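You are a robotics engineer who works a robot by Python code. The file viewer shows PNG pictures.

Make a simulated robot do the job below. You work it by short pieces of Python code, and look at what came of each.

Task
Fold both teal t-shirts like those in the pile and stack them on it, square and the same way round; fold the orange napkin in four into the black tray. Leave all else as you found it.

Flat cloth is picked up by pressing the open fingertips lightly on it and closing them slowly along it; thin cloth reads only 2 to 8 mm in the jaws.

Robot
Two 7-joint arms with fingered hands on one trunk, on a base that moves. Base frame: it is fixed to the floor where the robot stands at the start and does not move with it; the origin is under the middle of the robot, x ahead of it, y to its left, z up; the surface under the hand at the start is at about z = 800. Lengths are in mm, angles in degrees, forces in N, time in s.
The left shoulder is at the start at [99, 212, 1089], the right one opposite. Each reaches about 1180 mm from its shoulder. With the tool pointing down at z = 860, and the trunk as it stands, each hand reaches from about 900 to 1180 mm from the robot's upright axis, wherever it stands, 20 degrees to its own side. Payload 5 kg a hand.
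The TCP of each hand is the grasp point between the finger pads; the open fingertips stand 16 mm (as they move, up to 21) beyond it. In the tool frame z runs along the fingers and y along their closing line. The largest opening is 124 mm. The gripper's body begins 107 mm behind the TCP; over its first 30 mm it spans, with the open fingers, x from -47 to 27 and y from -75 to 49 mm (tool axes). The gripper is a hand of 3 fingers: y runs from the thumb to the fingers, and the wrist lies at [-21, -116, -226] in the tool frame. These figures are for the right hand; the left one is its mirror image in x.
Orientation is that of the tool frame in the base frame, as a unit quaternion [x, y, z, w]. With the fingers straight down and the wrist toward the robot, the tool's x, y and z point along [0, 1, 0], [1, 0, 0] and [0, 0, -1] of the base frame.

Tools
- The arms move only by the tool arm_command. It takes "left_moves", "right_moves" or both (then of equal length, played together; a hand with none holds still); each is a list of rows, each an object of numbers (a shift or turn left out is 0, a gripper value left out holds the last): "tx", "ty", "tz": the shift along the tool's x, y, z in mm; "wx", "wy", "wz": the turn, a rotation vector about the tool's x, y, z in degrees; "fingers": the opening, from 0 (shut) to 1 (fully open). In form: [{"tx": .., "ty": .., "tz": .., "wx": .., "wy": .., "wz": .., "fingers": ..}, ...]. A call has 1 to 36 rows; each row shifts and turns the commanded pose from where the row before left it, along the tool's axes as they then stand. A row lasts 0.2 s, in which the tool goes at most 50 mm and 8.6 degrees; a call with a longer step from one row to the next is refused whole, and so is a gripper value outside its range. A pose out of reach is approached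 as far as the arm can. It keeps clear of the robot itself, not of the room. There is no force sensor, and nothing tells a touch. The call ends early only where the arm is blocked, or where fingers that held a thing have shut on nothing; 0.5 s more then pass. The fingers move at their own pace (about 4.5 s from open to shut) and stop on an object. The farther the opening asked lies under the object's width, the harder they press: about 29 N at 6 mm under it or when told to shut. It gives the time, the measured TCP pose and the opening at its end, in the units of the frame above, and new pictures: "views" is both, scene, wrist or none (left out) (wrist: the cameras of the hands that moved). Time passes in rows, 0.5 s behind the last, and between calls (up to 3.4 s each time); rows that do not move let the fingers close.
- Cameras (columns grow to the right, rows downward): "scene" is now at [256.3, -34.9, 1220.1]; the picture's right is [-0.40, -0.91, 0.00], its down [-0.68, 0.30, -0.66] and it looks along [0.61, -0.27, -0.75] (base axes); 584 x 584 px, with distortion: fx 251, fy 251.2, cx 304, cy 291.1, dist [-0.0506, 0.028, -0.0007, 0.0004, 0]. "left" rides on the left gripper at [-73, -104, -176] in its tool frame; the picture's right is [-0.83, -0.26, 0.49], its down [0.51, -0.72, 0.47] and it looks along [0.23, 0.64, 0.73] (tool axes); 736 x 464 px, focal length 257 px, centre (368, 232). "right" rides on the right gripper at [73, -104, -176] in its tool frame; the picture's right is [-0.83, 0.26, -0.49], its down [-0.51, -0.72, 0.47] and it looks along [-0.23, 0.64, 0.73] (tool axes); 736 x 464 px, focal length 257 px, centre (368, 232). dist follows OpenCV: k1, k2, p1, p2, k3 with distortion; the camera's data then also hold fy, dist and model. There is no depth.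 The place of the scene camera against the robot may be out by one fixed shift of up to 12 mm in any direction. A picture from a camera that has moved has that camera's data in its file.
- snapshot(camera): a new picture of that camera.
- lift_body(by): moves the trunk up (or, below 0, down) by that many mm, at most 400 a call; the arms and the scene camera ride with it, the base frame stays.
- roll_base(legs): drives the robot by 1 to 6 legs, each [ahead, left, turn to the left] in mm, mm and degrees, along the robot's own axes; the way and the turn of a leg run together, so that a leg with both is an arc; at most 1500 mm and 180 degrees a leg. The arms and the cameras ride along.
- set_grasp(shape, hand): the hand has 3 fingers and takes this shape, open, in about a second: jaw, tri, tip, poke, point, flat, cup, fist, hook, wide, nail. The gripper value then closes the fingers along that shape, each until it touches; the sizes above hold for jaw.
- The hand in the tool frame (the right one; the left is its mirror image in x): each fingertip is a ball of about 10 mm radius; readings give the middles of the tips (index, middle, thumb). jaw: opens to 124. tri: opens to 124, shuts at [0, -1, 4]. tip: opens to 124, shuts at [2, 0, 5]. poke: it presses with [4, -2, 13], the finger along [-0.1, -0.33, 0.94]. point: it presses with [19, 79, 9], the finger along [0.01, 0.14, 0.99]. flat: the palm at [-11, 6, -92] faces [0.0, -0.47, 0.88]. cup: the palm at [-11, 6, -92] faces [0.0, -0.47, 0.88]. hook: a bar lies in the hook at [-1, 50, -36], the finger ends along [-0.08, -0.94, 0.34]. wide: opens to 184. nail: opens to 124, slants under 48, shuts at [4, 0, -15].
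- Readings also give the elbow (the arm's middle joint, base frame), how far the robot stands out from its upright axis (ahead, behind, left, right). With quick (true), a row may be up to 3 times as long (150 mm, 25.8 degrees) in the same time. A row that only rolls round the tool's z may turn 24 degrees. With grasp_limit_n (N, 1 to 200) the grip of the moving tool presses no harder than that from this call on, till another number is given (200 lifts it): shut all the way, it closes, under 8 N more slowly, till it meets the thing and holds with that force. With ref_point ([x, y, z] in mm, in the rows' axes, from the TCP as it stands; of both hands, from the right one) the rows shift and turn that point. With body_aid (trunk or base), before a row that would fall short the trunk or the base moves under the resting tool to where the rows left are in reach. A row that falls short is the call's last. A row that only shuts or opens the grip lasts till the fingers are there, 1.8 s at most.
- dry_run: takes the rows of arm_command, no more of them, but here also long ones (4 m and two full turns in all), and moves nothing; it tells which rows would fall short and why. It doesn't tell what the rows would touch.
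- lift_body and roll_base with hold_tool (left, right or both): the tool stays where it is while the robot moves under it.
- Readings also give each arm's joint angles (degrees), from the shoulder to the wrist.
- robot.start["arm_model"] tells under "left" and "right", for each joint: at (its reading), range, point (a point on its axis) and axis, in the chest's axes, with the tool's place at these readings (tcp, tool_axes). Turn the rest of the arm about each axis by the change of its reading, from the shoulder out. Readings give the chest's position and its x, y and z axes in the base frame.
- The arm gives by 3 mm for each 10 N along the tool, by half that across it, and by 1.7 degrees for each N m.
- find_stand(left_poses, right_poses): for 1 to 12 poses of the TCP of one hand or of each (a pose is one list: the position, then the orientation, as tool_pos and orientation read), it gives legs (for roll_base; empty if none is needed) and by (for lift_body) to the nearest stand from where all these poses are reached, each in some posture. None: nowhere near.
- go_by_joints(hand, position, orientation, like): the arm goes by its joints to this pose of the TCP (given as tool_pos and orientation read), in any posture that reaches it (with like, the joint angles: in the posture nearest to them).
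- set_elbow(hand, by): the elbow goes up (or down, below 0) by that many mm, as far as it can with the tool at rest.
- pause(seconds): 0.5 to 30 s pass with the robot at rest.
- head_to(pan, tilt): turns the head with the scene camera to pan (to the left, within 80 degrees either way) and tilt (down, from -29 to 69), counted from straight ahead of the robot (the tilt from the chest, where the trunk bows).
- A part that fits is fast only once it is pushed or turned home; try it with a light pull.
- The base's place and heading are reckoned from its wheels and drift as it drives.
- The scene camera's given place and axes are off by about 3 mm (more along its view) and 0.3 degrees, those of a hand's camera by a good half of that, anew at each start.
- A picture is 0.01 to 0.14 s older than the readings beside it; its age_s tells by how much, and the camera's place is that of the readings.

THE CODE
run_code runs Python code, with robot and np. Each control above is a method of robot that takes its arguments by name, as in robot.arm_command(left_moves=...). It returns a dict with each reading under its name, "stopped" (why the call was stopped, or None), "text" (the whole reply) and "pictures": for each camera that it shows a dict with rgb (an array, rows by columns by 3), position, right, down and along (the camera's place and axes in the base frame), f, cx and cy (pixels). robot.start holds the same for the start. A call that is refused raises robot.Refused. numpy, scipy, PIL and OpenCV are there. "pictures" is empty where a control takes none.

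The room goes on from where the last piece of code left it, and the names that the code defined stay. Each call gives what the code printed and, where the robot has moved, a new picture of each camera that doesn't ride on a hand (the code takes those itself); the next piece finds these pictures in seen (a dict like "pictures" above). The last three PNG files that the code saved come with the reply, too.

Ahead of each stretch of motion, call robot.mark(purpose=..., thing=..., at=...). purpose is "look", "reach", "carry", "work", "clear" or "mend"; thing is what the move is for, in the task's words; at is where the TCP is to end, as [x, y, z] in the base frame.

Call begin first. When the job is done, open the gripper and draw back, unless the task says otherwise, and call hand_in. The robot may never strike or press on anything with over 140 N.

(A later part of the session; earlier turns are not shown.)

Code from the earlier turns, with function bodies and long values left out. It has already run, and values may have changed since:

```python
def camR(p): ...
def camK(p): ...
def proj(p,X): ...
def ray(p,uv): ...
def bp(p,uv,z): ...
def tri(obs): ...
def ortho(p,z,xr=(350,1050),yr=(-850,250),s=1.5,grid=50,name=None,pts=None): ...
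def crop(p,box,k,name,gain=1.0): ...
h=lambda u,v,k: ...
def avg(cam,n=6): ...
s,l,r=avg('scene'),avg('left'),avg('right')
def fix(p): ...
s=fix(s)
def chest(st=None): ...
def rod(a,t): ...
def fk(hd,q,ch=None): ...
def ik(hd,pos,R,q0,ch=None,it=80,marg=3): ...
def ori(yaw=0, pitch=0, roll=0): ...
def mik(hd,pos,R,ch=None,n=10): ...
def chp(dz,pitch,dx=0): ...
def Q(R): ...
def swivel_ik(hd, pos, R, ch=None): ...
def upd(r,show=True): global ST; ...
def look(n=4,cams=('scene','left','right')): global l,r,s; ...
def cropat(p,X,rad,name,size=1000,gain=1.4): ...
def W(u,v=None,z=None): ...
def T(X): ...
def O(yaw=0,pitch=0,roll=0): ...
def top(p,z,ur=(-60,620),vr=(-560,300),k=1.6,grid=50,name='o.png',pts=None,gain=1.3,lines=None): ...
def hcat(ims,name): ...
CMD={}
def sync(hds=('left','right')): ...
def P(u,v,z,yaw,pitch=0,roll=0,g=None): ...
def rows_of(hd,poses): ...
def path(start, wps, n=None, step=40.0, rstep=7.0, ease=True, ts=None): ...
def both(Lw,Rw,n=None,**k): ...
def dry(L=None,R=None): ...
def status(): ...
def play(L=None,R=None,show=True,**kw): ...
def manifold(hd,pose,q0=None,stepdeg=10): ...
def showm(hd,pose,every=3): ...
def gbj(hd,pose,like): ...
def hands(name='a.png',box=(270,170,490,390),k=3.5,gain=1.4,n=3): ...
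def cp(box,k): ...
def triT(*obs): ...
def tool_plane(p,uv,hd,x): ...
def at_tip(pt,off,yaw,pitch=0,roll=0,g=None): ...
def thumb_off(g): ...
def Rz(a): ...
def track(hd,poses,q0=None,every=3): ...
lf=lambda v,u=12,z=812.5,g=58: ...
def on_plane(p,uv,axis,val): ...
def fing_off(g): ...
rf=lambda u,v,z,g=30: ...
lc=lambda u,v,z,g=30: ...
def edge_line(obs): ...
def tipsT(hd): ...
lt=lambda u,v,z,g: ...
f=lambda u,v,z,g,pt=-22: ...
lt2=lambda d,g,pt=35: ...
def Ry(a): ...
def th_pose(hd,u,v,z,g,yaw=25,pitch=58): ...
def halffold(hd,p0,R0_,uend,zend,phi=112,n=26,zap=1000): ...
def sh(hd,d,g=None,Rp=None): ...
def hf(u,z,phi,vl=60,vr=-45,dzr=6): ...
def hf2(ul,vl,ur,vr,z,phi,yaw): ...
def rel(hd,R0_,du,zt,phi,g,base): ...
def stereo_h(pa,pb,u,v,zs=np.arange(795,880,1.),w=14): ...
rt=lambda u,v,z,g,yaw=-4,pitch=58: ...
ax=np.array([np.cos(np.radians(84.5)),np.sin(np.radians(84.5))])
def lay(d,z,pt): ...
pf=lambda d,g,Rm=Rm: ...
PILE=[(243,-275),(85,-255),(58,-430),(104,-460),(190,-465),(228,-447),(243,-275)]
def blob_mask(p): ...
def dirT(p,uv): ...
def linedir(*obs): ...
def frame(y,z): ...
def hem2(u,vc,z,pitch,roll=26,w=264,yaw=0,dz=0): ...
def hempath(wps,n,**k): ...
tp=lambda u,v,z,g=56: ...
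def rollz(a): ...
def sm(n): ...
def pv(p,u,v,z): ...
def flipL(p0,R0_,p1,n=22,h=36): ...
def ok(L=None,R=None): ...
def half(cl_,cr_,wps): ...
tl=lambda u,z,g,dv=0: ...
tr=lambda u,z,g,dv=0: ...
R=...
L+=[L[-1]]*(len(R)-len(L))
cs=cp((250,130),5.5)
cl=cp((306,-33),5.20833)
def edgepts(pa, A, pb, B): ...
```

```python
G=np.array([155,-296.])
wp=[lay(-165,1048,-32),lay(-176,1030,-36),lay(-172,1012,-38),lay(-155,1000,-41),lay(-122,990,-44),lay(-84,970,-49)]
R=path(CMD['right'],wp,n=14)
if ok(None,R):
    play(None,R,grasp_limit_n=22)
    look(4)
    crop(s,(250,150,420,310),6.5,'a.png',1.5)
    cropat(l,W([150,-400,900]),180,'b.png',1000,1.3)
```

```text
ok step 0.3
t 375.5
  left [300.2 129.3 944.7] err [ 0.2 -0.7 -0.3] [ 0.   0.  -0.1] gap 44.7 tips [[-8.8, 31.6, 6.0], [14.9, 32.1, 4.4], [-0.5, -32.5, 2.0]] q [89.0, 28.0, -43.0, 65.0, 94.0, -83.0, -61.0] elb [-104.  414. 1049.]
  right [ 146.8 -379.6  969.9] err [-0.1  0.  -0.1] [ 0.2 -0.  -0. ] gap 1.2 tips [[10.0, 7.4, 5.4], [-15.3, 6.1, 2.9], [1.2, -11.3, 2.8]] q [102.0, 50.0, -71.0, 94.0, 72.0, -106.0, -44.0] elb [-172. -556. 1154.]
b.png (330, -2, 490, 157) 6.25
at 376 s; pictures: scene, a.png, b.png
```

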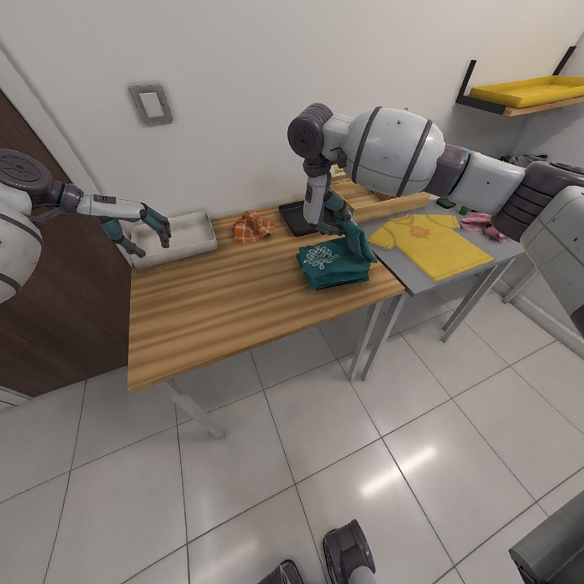

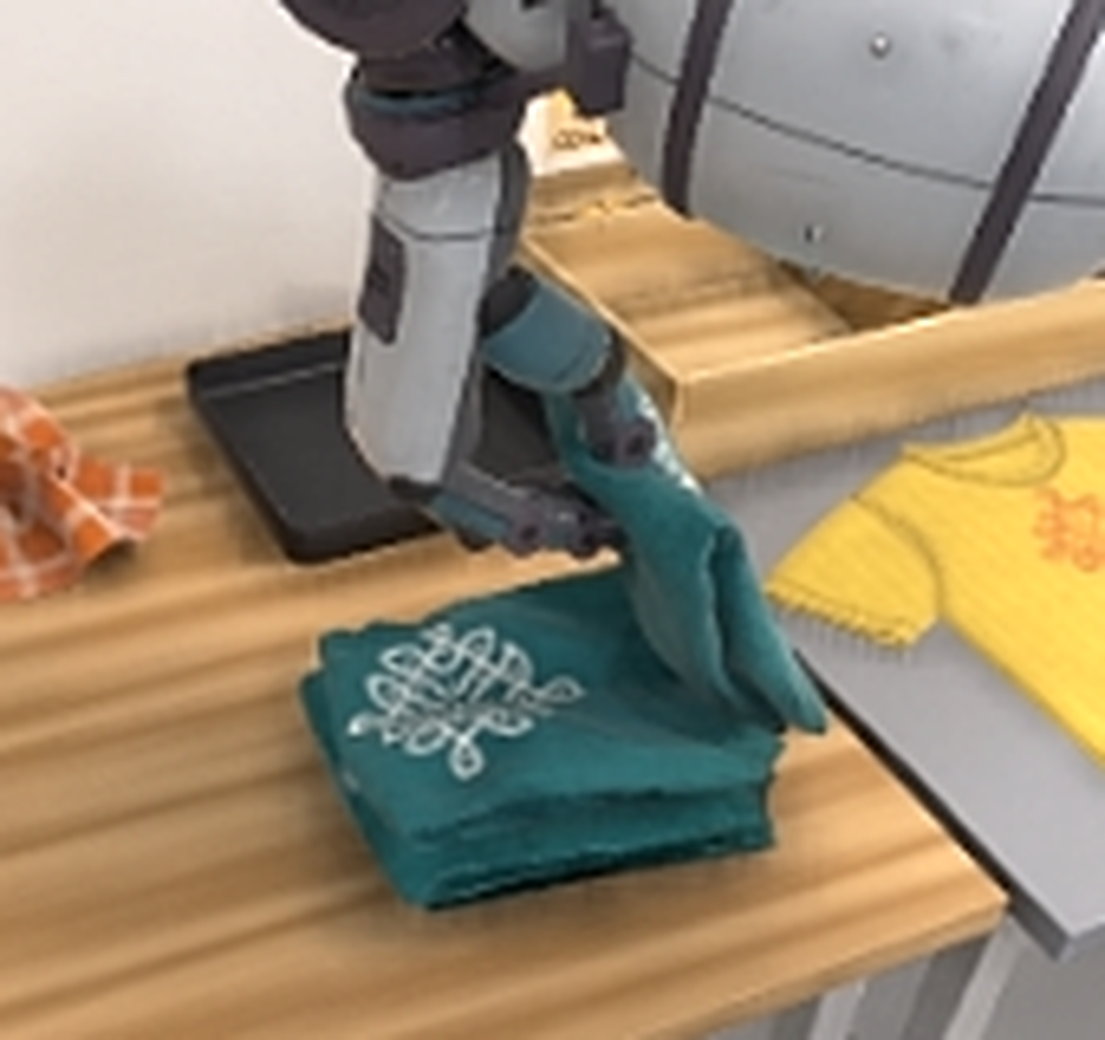

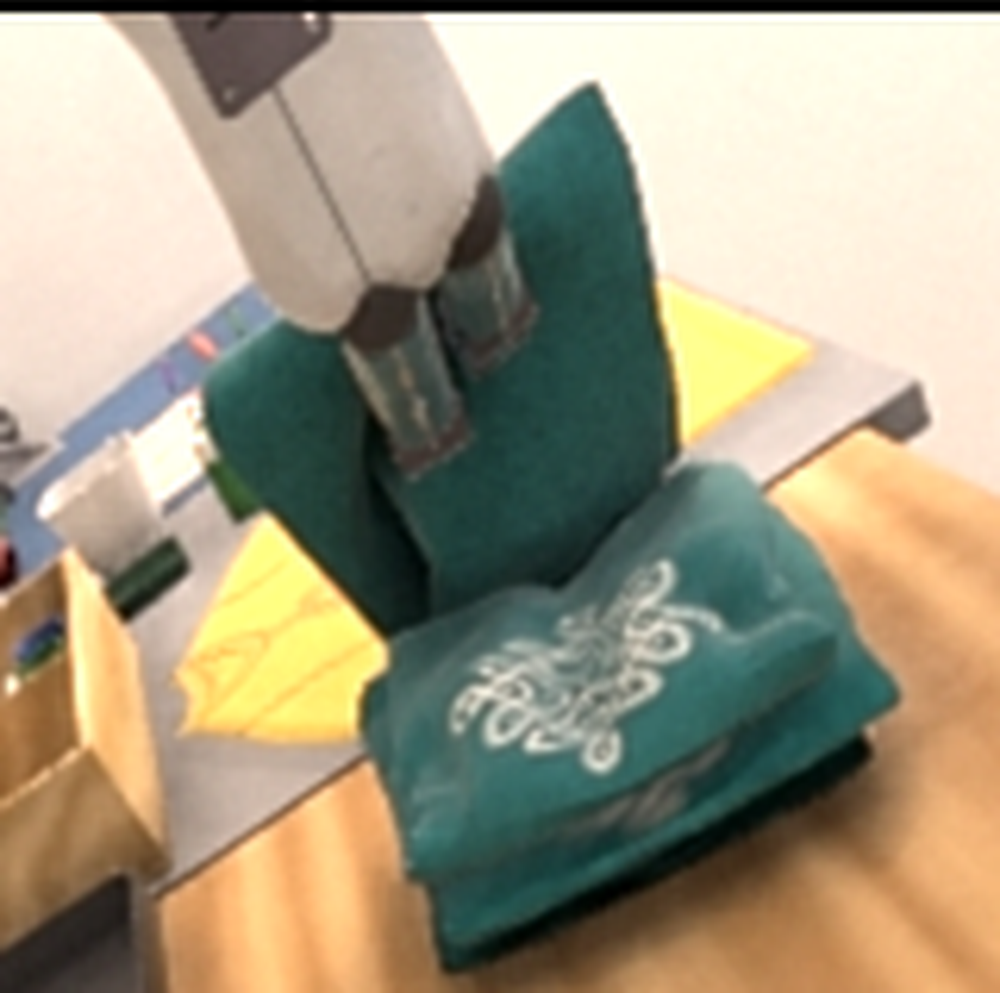

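```python
R=path(CMD['right'],[lay(-46,940,-54),lay(-16,908,-58),lay(-2,893,-60),lay(6,888,-62)],n=9)
if ok(None,R):
    play(None,R,grasp_limit_n=22)
    look(4)
    crop(s,(250,150,420,310),6.5,'a.png',1.5)
    cropat(l,W([150,-350,880]),170,'b.png',1000,1.3)
    top(r,880,ur=(30,290),vr=(-520,-220),k=3,name='c.png',gain=1.8,lines=[list(PILE)+[PILE[0]]])
```

```text
ok step 0.33
t 378.6
  left [300.2 129.1 944.8] err [ 0.2 -0.9 -0.2] [ 0.   0.  -0.1] gap 44.7 tips [[-8.8, 31.6, 6.0], [14.9, 32.1, 4.4], [-0.5, -32.5, 2.0]] q [89.0, 28.0, -43.0, 65.0, 94.0, -83.0, -61.0] elb [-104.  414. 1049.]
  right [ 155.4 -290.2  887.5] err [-0.1 -0.2 -0.5] [ 0.   0.1 -0.2] gap 1.1 tips [[10.0, 7.4, 5.4], [-15.3, 6.1, 2.9], [1.2, -11.3, 2.8]] q [105.0, 37.0, -88.0, 89.0, 66.0, -106.0, -33.0] elb [-105. -473. 1144.]
b.png (339, 11, 499, 171) 6.25
at 380 s; pictures: scene, a.png, b.png, c.png
```

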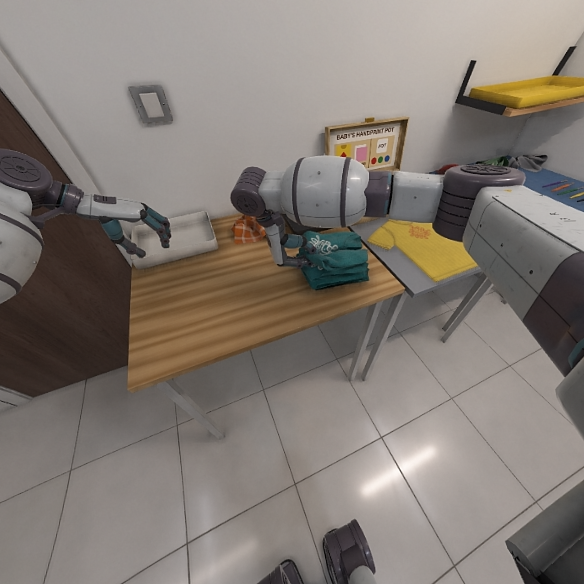

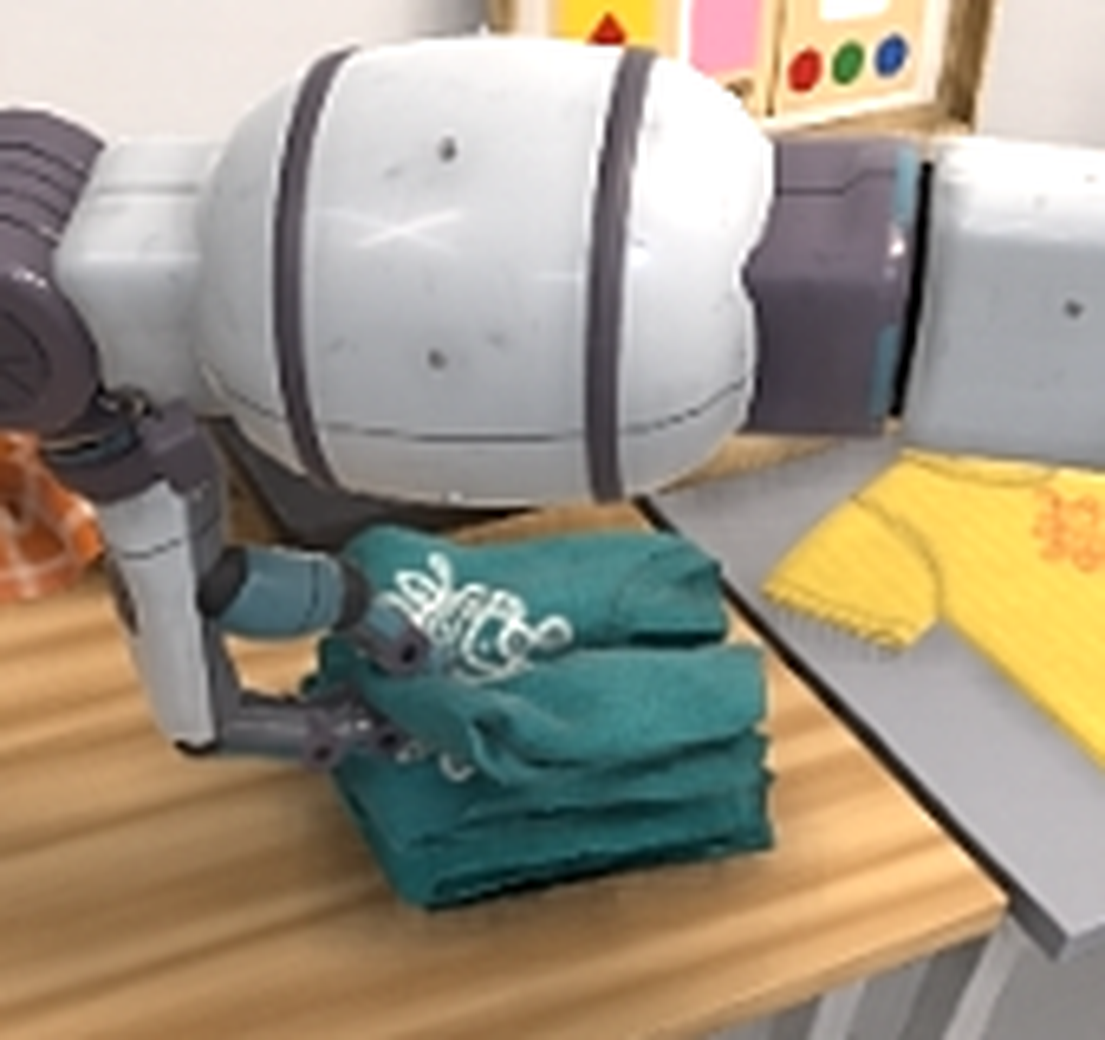

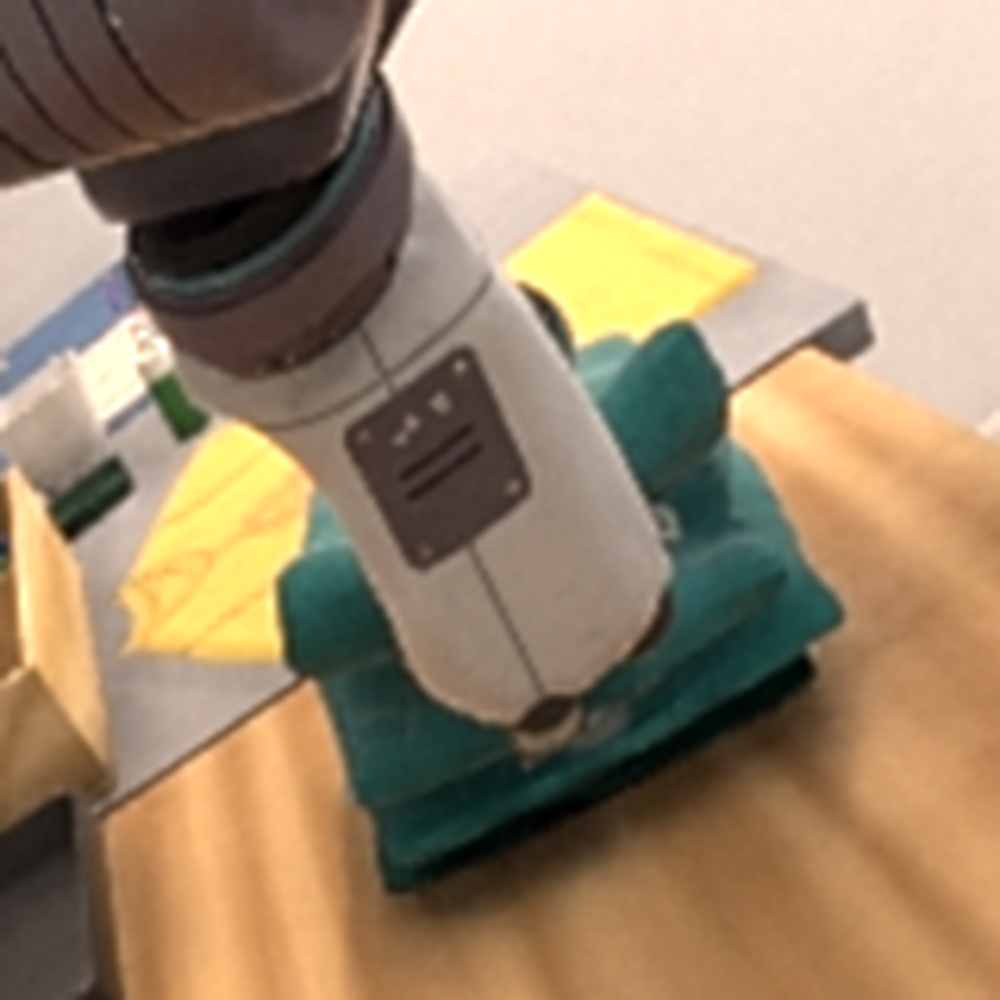

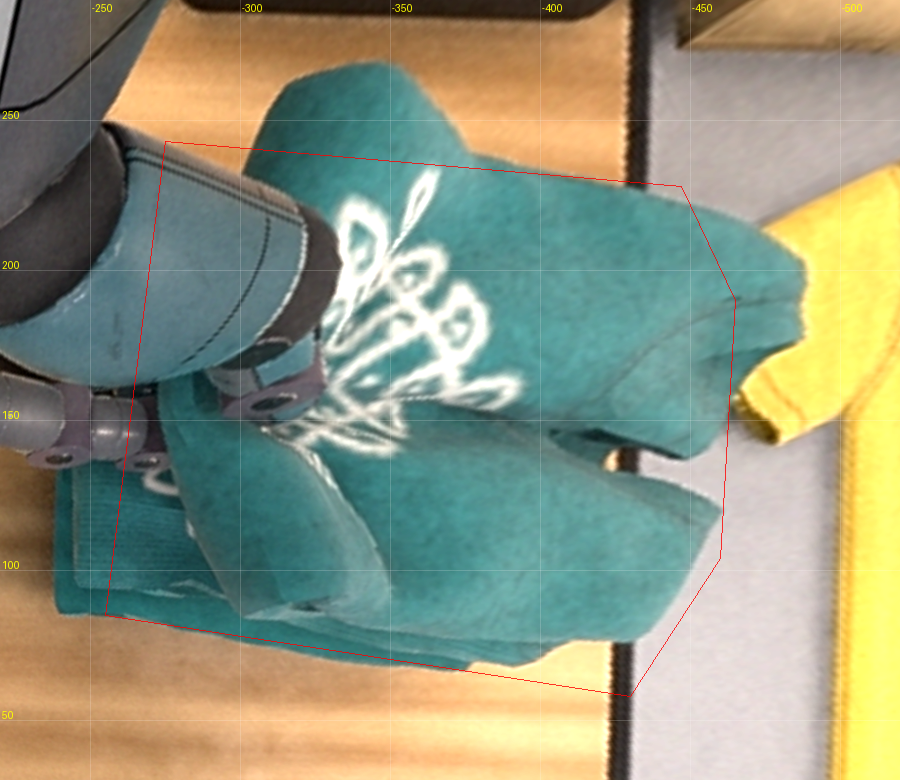

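```python
p,Rm,_=CMD['right']
R=[(p-Rm[:,1]*g/2*0.9,Rm,g) for g in (12,26,36,40)]
q=R[-1];a3=np.array([ax[0],ax[1],0])
R+=path(q,[(q[0]+a3*20+np.array([0,0,3]),Rm,40),(q[0]+a3*66+np.array([0,0,8]),Rm,40),(q[0]+a3*85+np.array([0,0,55]),ori(84.5,-48),44)],n=9)
robot.mark(purpose='clear',thing='second teal t-shirt on the pile',at=W(R[-1][0]).round().tolist())
if ok(None,R):
    play(None,R)
    look(4)
    crop(s,(270,190,400,310),8.5,'a.png',1.5)
    cropat(l,W([150,-350,880]),170,'b.png',1000,1.3)
    top(r,885,ur=(30,290),vr=(-520,-220),k=3,name='c.png',gain=1.8,lines=[list(PILE)+[PILE[0]]])
```

```text
ok step 0.45
t 383.7
  left [300.3 129.4 944.4] err [ 0.3 -0.6 -0.6] [ 0.   0.  -0.1] gap 44.7 tips [[-8.8, 31.6, 6.0], [14.9, 32.1, 4.4], [-0.5, -32.5, 2.0]] q [89.0, 28.0, -43.0, 65.0, 94.0, -83.0, -60.0] elb [-104.  414. 1048.]
  right [ 163.6 -213.7  959. ] err [0.7 0.2 0.1] [ 0.  -0.1  0.2] gap 42.5 tips [[7.2, 30.7, 5.6], [-16.0, 31.2, 5.4], [0.3, -32.9, 3.1]] q [112.0, 36.0, -86.0, 91.0, 80.0, -100.0, -30.0] elb [ -92. -466. 1194.]
b.png (339, 11, 499, 171) 6.25
at 384 s; pictures: scene, a.png, b.png, c.png
```

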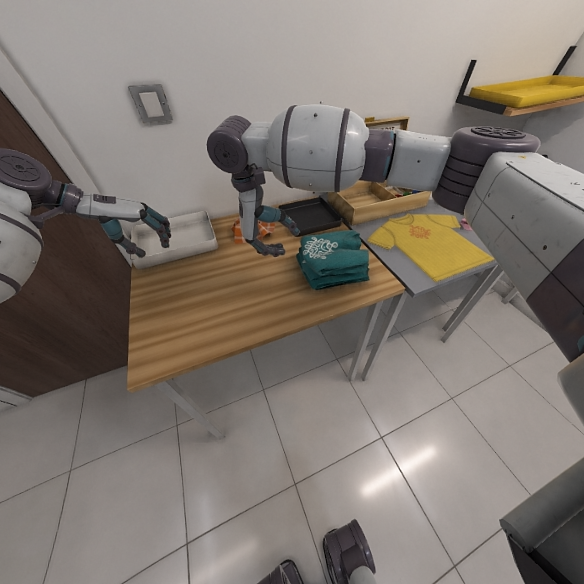

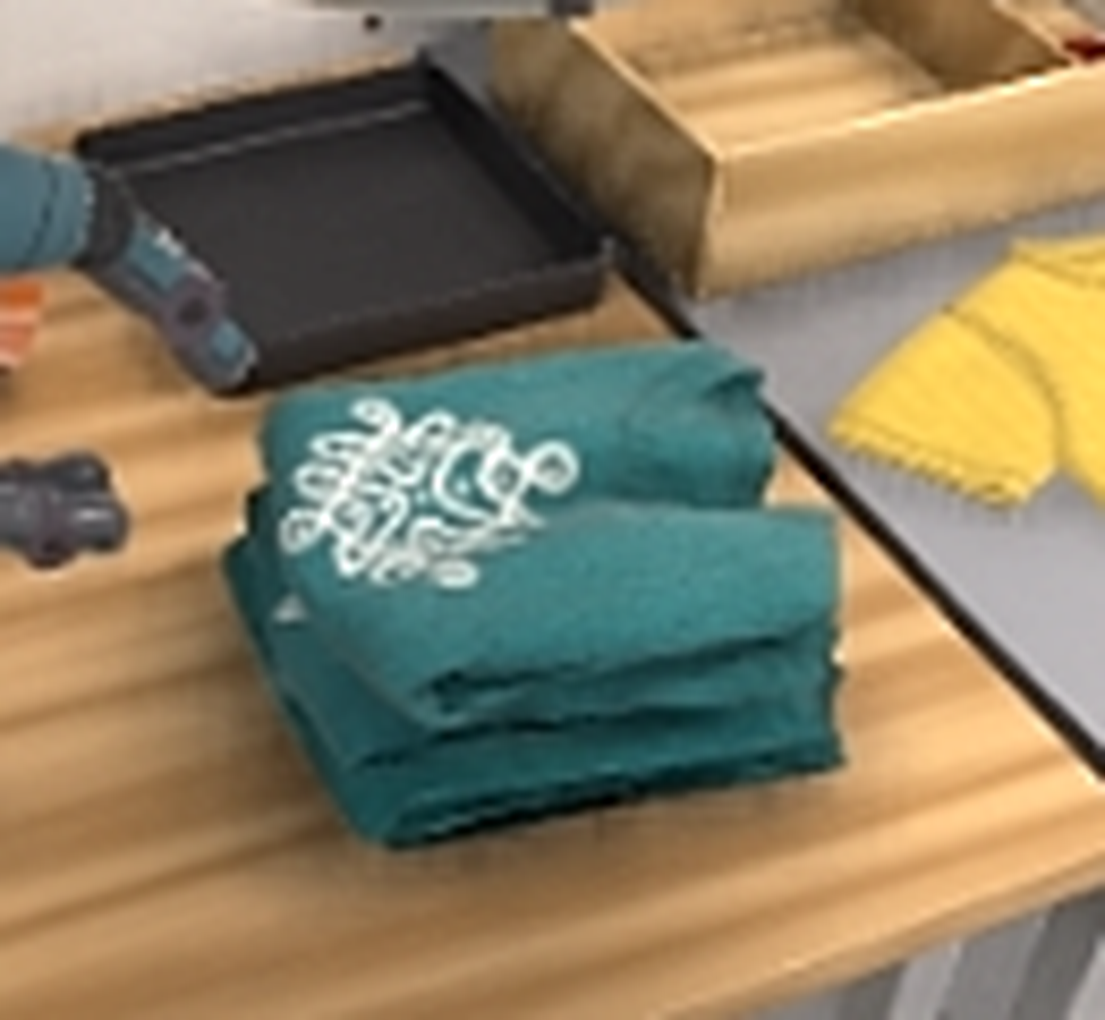

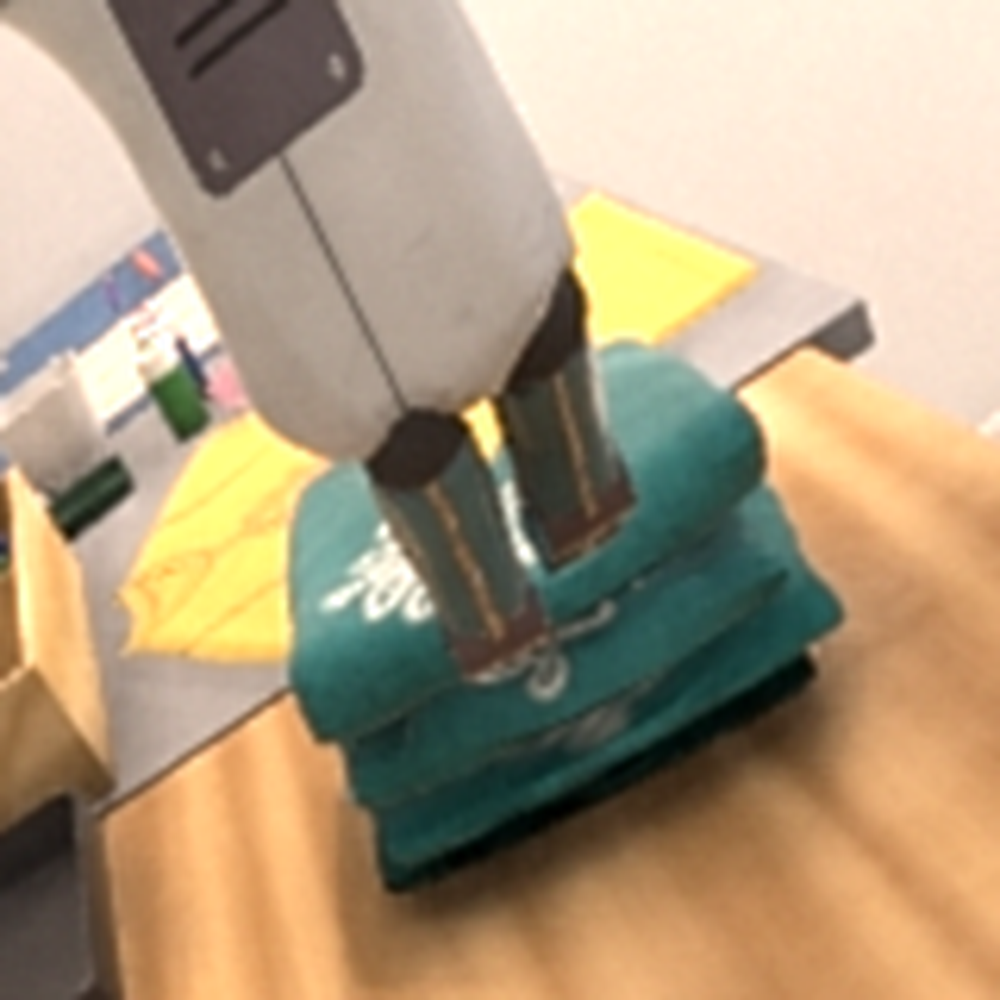

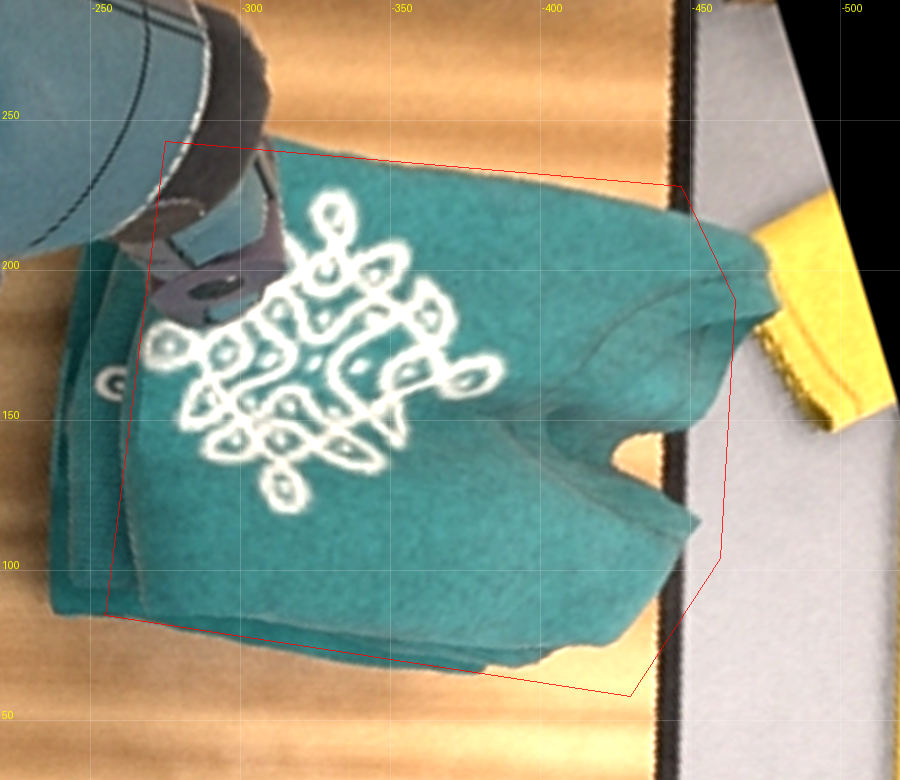

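```python
cs=cp((270,190),8.5)
for nm,a,b in [('dot fold',(300,535),(175,-277)),('dot collar',(553,466),(165,-378)),('dot far',(373,413),(218,-331)),('dot near',(456,574),(127,-315)),('neck far',(765,375),(188,-480)),('neck near',(835,515),(117,-453)),('shoulder near',(832,615),(76,-424)),('shoulder far',(715,345),(210,-470))]:
    print(nm,triT((s,cs(*a)),pv(r,b[0],b[1],885)))
cropat(r,W([150,-400,880]),110,'c.png',1000,2.0)
```

```text
dot fold (array([ 173.2, -270.8,  889.5]), [1.2, 3.4])
dot collar (array([ 160.2, -361. ,  900.7]), [0.9, 2.9])
dot far (array([ 207.9, -313.7,  905.1]), [1.0, 2.9])
dot near (array([ 125.5, -305.4,  896.4]), [0.7, 2.1])
neck far (array([ 183.3, -463.7,  895. ]), [0.8, 2.7])
neck near (array([ 116.6, -453.9,  880.9]), [0.8, 2.6])
shoulder near (array([  75. , -426.7,  877.7]), [1.2, 3.6])
shoulder far (array([ 204.3, -453.8,  896.5]), [0.5, 1.6])
c.png (189, 294, 367, 472) 5.617977528089888
at 384 s; pictures: c.png
```

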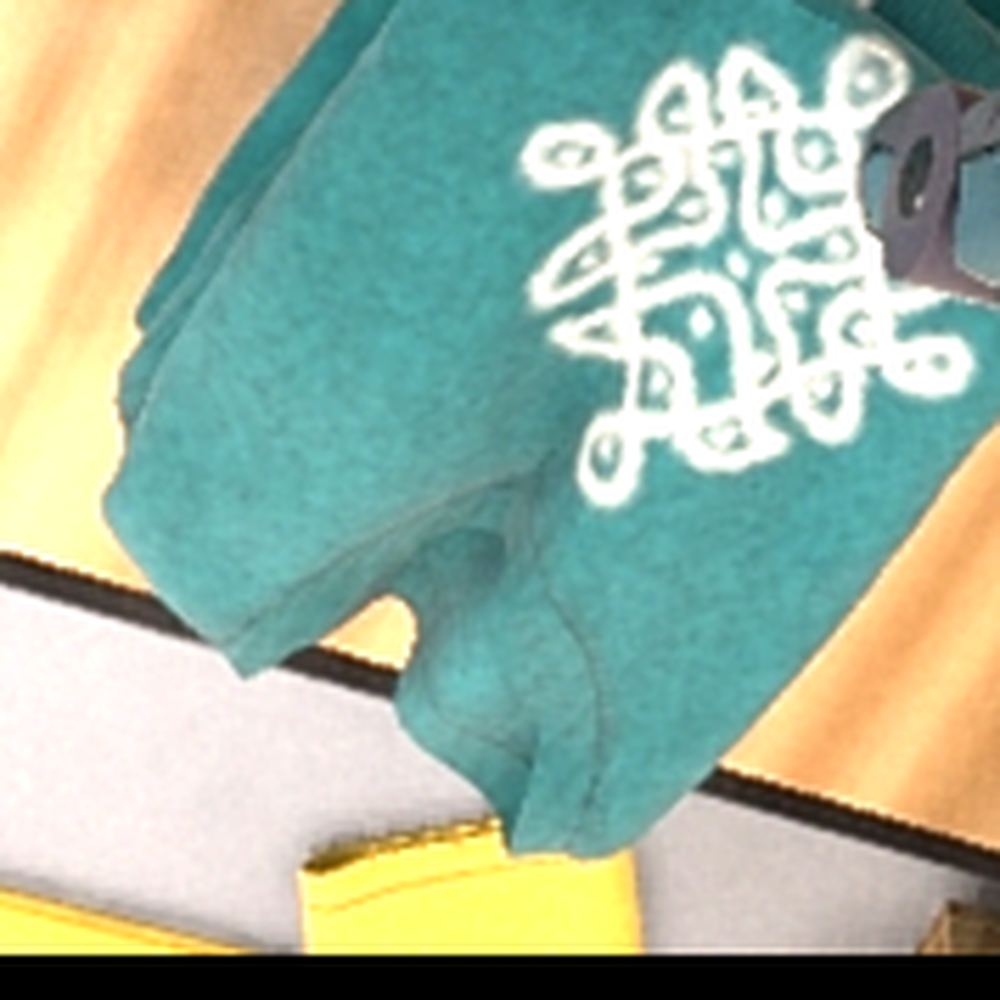

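```python
robot.mark(purpose='work',thing='second teal t-shirt on the pile: smooth the shoulders flat',at=W([154,-420,886]).round().tolist())
R=path(CMD['right'],[P(155,-330,975,35,-20,0,g=52),P(148,-418,940,-5.5,0,0,g=52),P(148,-420,900,-5.5,0,0,g=52)],n=20)
R+=[P(148,-420,891,-5.5,0,0,g=52),P(148,-420,886,-5.5,0,0,g=52)]
if ok(None,R):
    play(None,R)
    look(4)
    crop(s,(270,190,400,310),8.5,'a.png',1.5)
    cropat(l,W([150,-380,880]),150,'b.png',1000,1.3)
    crop(r,(180,150,520,464),3.2,'c.png',1.9)
```

```text
ok step 0.68
t 388.6
  left [300.1 129.4 944.8] err [ 0.1 -0.6 -0.2] [ 0.   0.  -0.1] gap 44.7 tips [[-8.8, 31.6, 6.0], [14.9, 32.1, 4.4], [-0.5, -32.5, 2.0]] q [89.0, 28.0, -43.0, 65.0, 94.0, -83.0, -61.0] elb [-104.  414. 1050.]
  right [ 148.2 -419.9  886.2] err [0.2 0.1 0.2] [-0.  -0.3 -0.2] gap 49.9 tips [[7.5, 34.4, 4.7], [-16.1, 35.2, 4.7], [-1.6, -36.2, 3.8]] q [93.0, 74.0, -76.0, 111.0, 51.0, -57.0, 53.0] elb [-342. -662. 1172.]
b.png (348, 20, 484, 156) 7.352941176470588
at 389 s; pictures: scene, a.png, b.png, c.png
```

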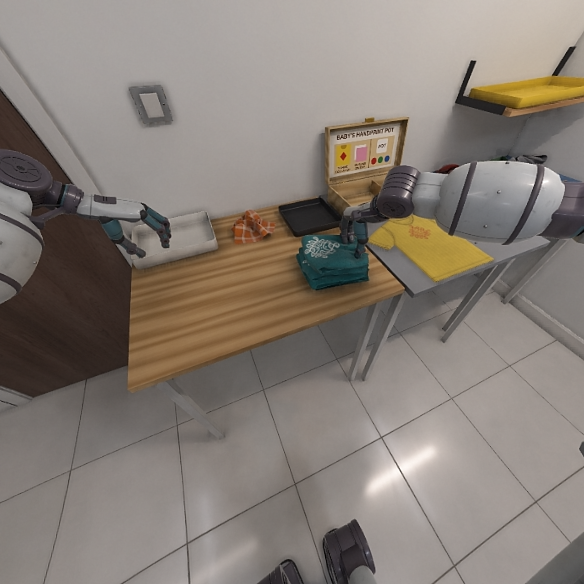

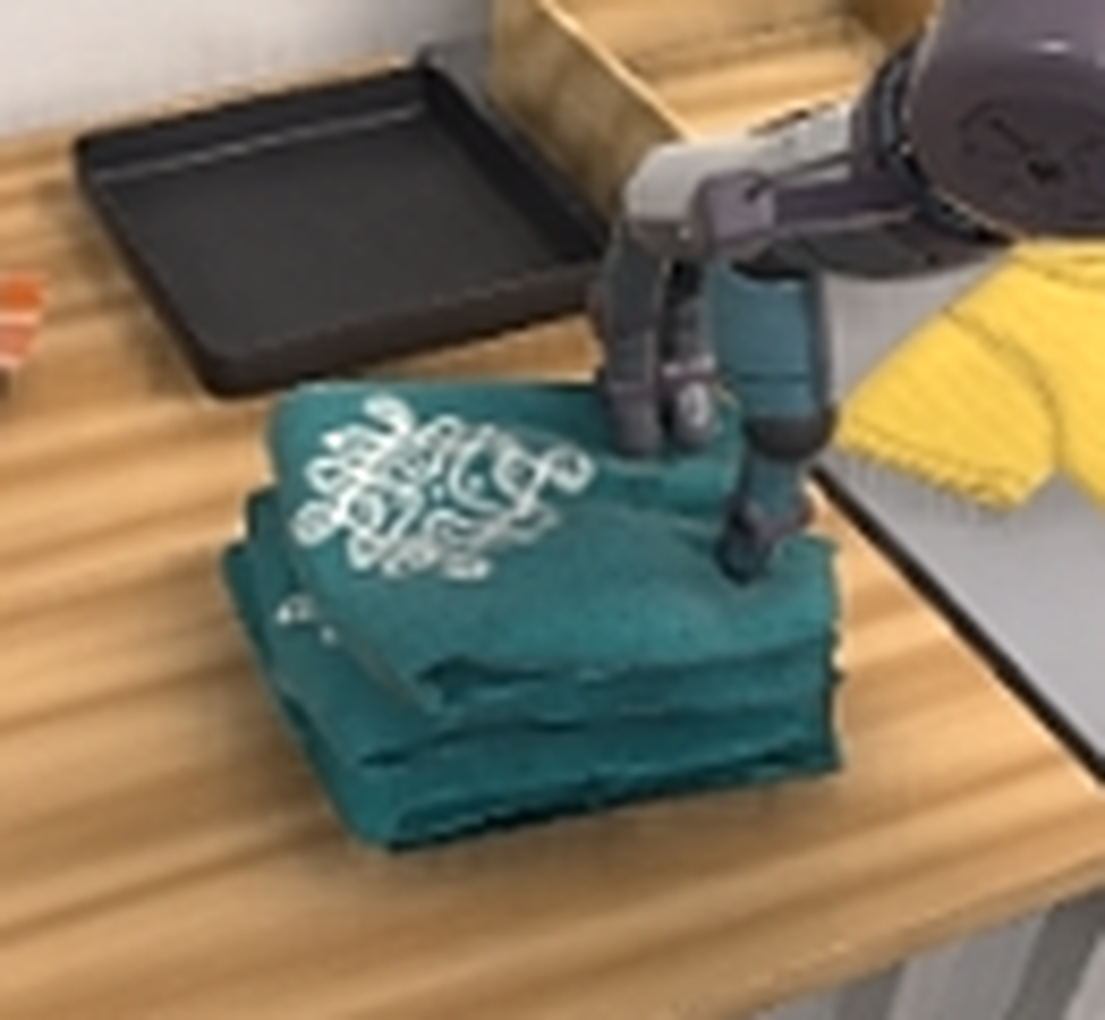

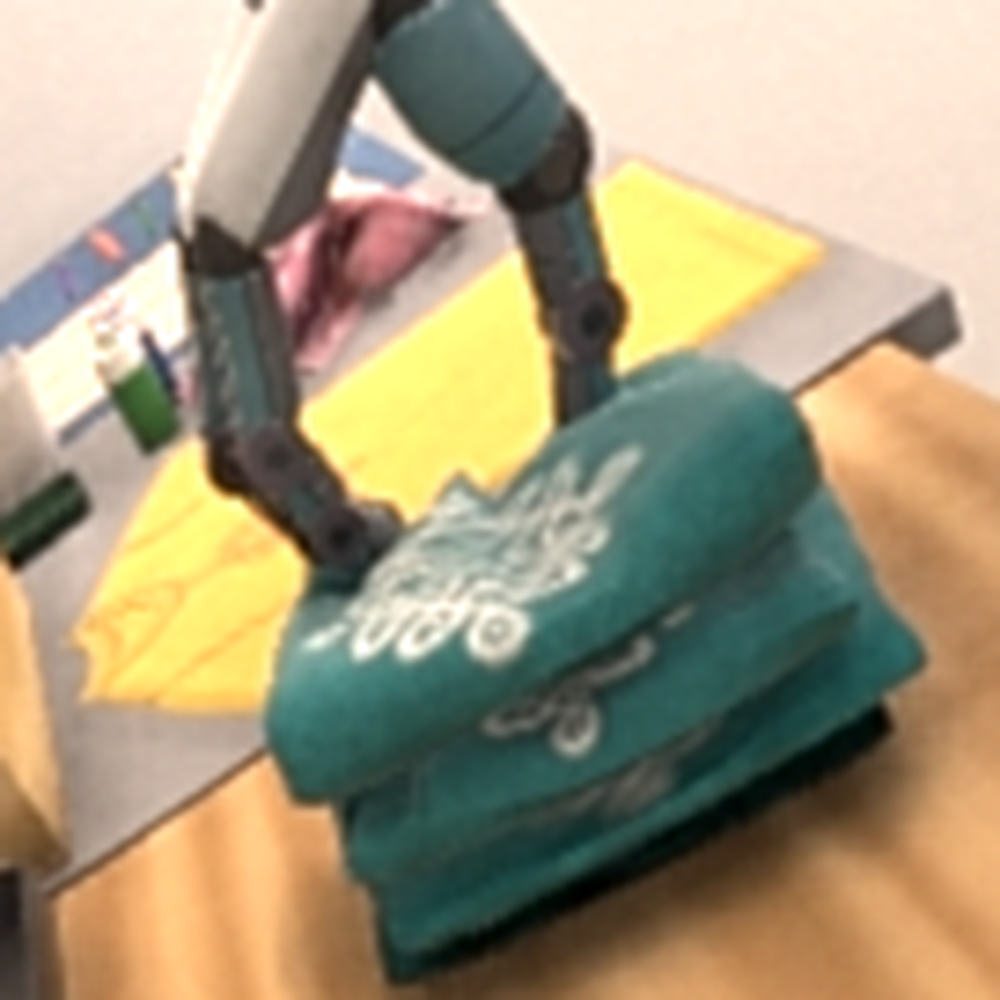

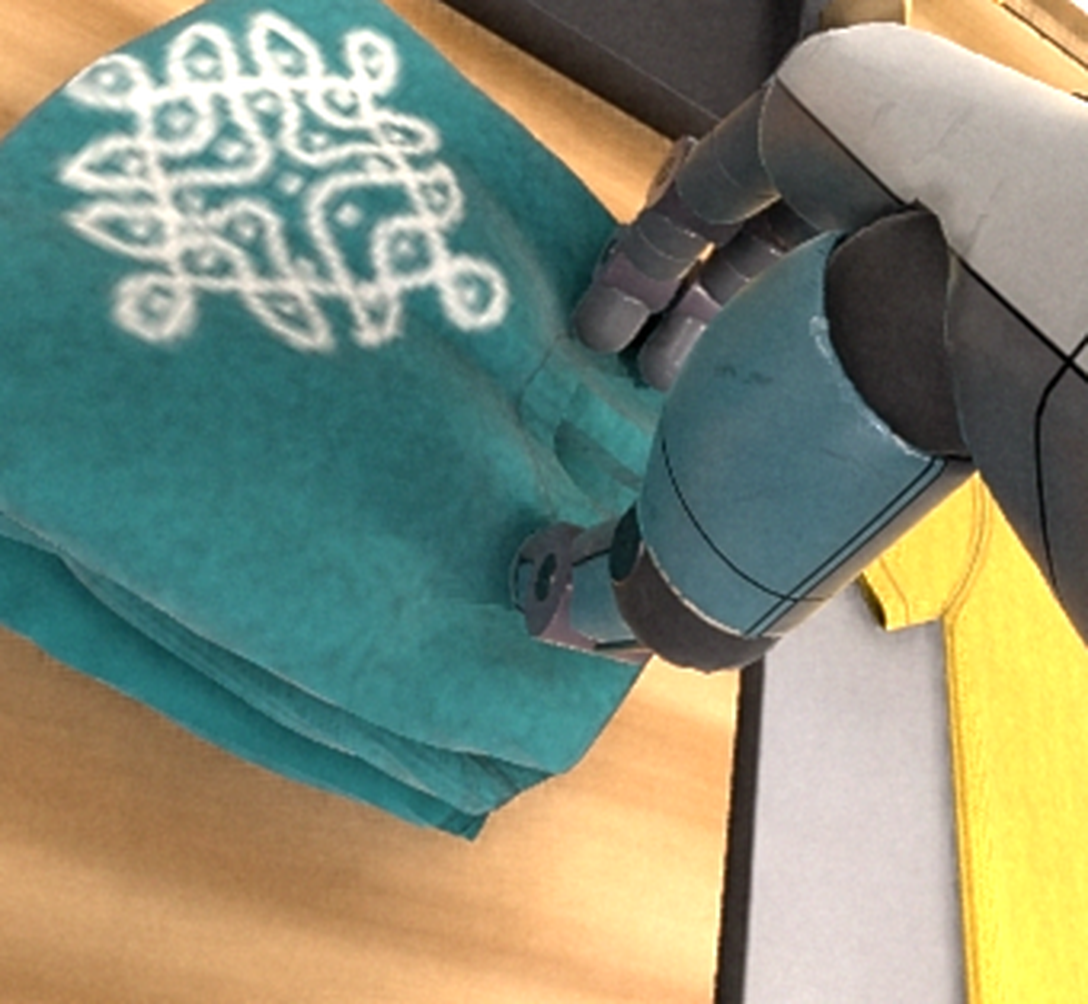

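```python
R=[P(148+7*t,-420+3*t,885,-5.5,0,0,g=52+30*t) for t in (0.2,0.4,0.6,0.8,1,1,1)]
R+=path(R[-1],[P(155,-415,905,-5.5,0,0,g=82),P(158,-375,945,-5.5,0,0,g=90)],n=6)
if ok(None,R):
    play(None,R)
    look(4)
    crop(s,(270,190,400,310),8.5,'a.png',1.5)
    cropat(l,W([150,-380,880]),150,'b.png',1000,1.3)
    top(r,885,ur=(30,290),vr=(-520,-220),k=3,name='c.png',gain=1.8,lines=[list(PILE)+[PILE[0]]])
```

```text
ok step 0.34
t 391.9
  left [300.2 129.1 944.8] err [ 0.2 -0.9 -0.2] [ 0.   0.  -0.1] gap 44.7 tips [[-8.8, 31.6, 6.0], [14.9, 32.1, 4.4], [-0.5, -32.5, 2.0]] q [89.0, 28.0, -43.0, 65.0, 94.0, -83.0, -61.0] elb [-104.  414. 1049.]
  right [ 158.4 -375.8  945.1] err [ 0.4 -0.8  0.1] [-0.  -0.2 -0.2] gap 91.5 tips [[8.1, 54.9, 5.3], [-16.0, 53.8, 5.0], [-0.4, -56.1, 3.7]] q [98.0, 71.0, -74.0, 113.0, 54.0, -65.0, 54.0] elb [-314. -652. 1178.]
b.png (348, 20, 484, 156) 7.352941176470588
at 392 s; pictures: scene, a.png, b.png, c.png
```

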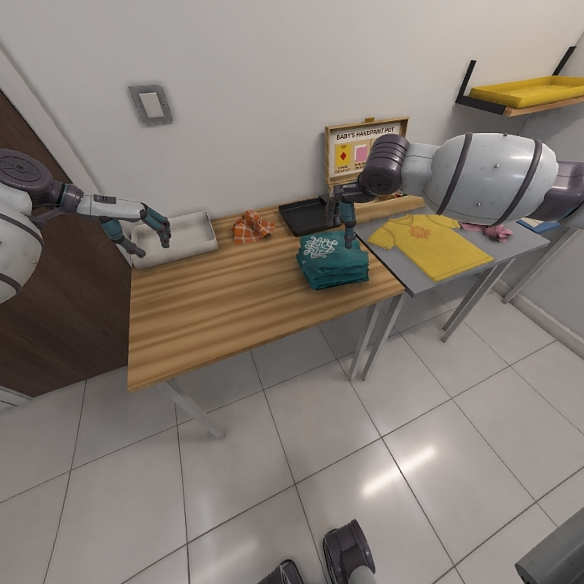

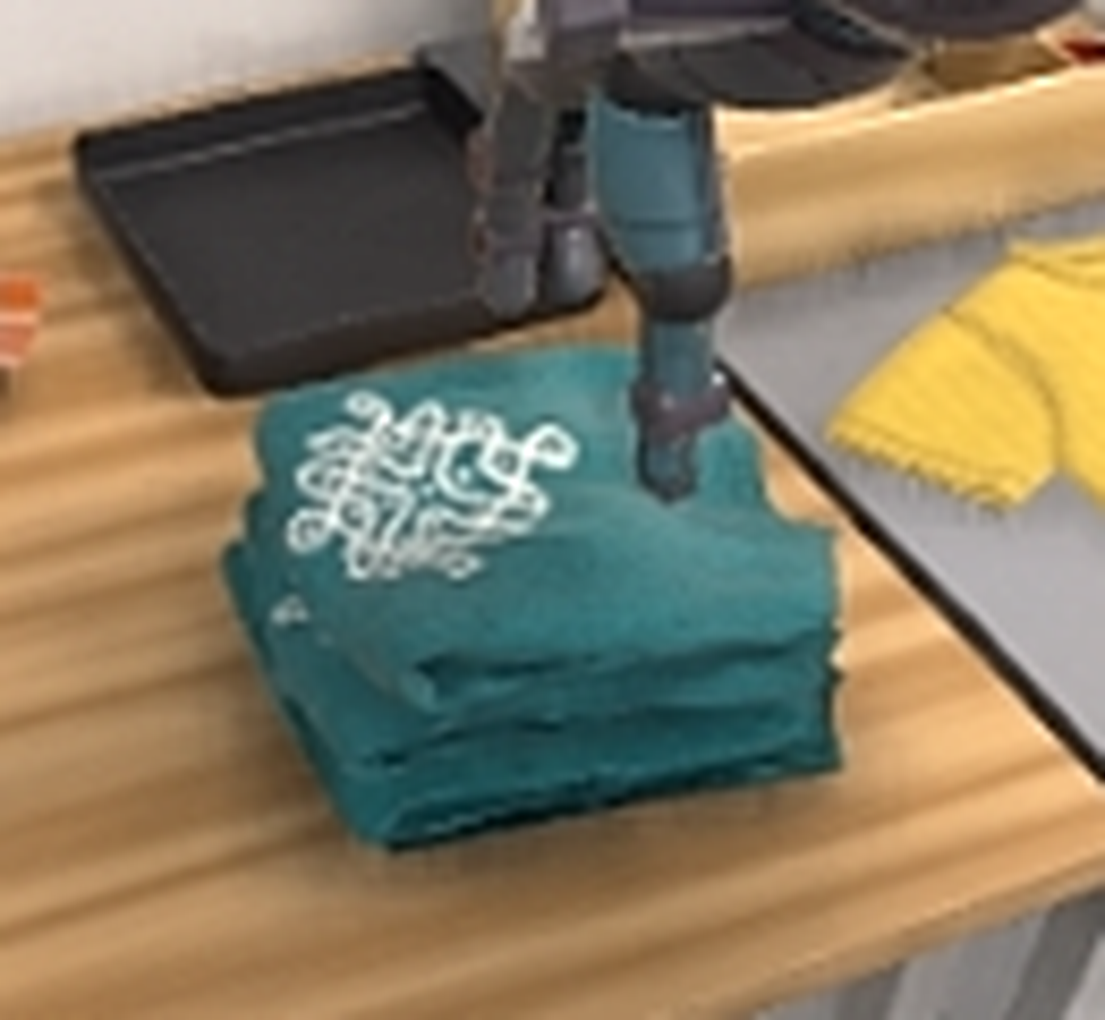

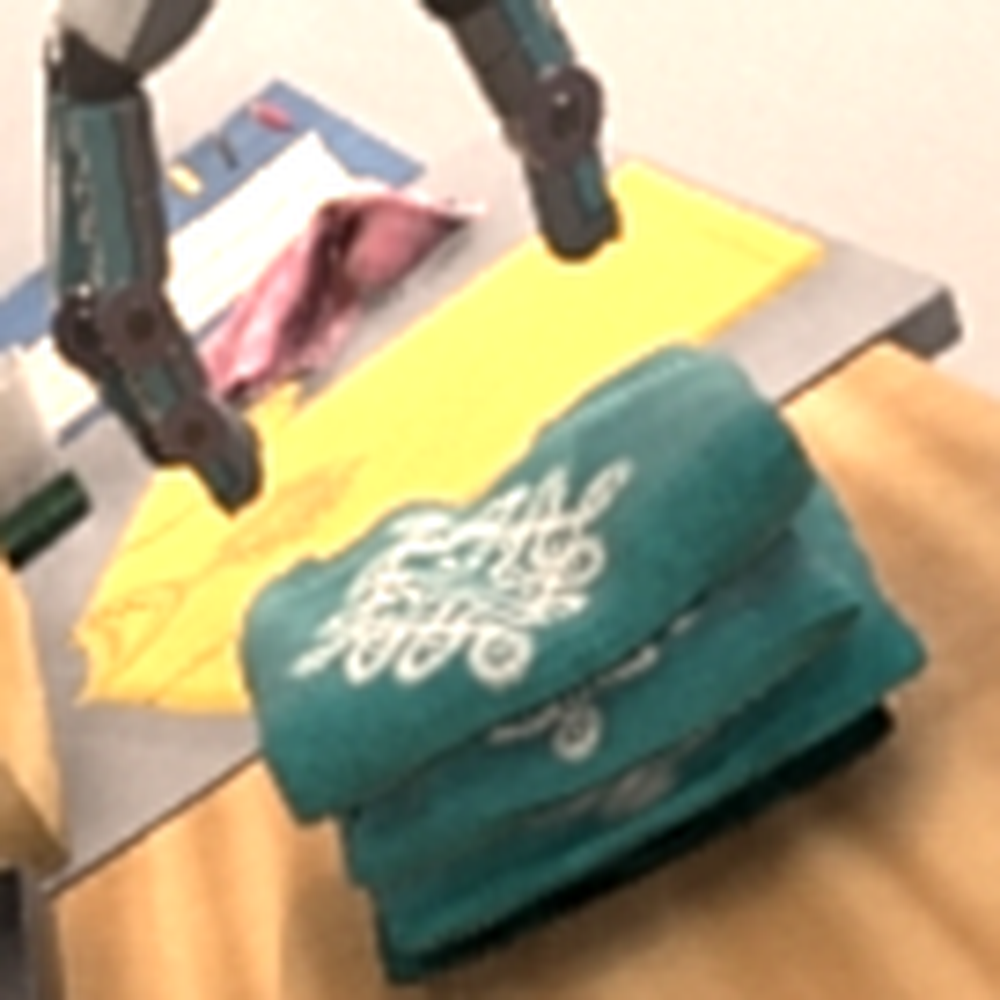

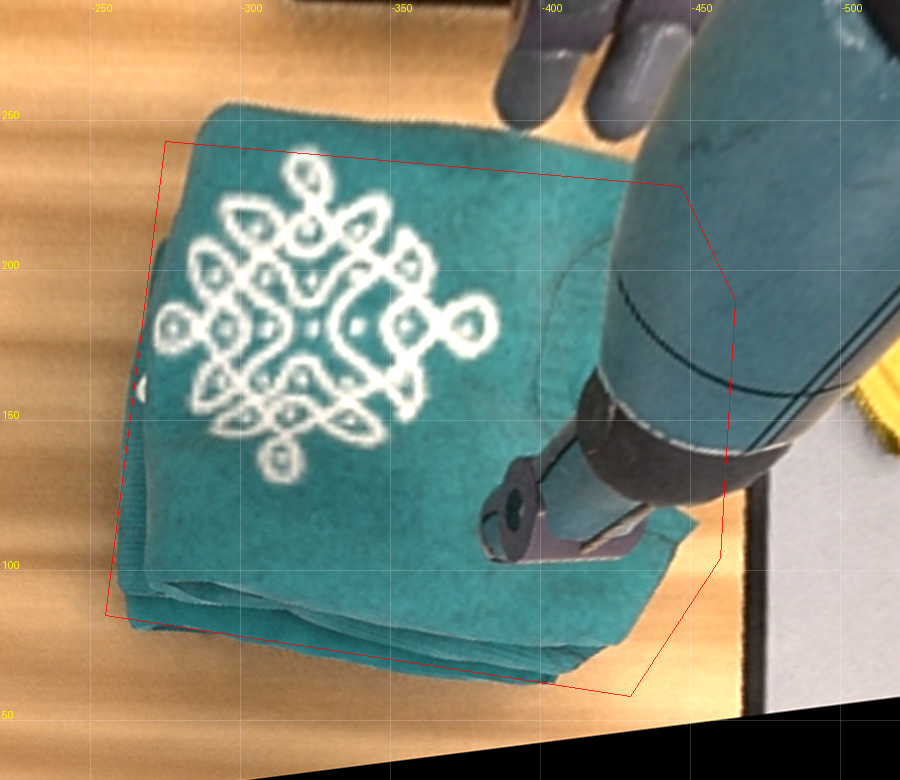

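```python
robot.mark(purpose='work',thing='second teal t-shirt on the pile: press the fold flat',at=W([168,-297,878]).round().tolist())
R=path(CMD['right'],[P(166,-310,940,-5.5,0,0,g=96),P(168,-297,905,-5.5,0,0,g=96)],n=6)+[P(168,-297,z,-5.5,0,0,g=96) for z in (894,886,880,877,877)]
if ok(None,R):
    play(None,R)
    look(3)
    crop(s,(270,190,400,310),8.5,'a.png',1.5)
    cropat(l,W([150,-380,880]),150,'b.png',1000,1.3)
```

```text
ok step 0.48
t 394.3
  left [299.9 129.5 944.9] err [-0.1 -0.5 -0.1] [ 0.   0.  -0.1] gap 44.7 tips [[-8.8, 31.6, 6.0], [14.9, 32.1, 4.4], [-0.5, -32.5, 2.0]] q [89.0, 28.0, -43.0, 65.0, 94.0, -83.0, -61.0] elb [-104.  414. 1049.]
  right [ 168.7 -296.9  879. ] err [0.7 0.1 2. ] [ 0.1 -0.6 -0.2] gap 96.7 tips [[8.0, 57.2, 5.3], [-15.2, 58.2, 5.5], [0.3, -58.9, 3.5]] q [94.0, 62.0, -77.0, 113.0, 44.0, -67.0, 63.0] elb [-262. -619. 1137.]
b.png (348, 20, 484, 156) 7.352941176470588
at 396 s; pictures: scene, a.png, b.png
```

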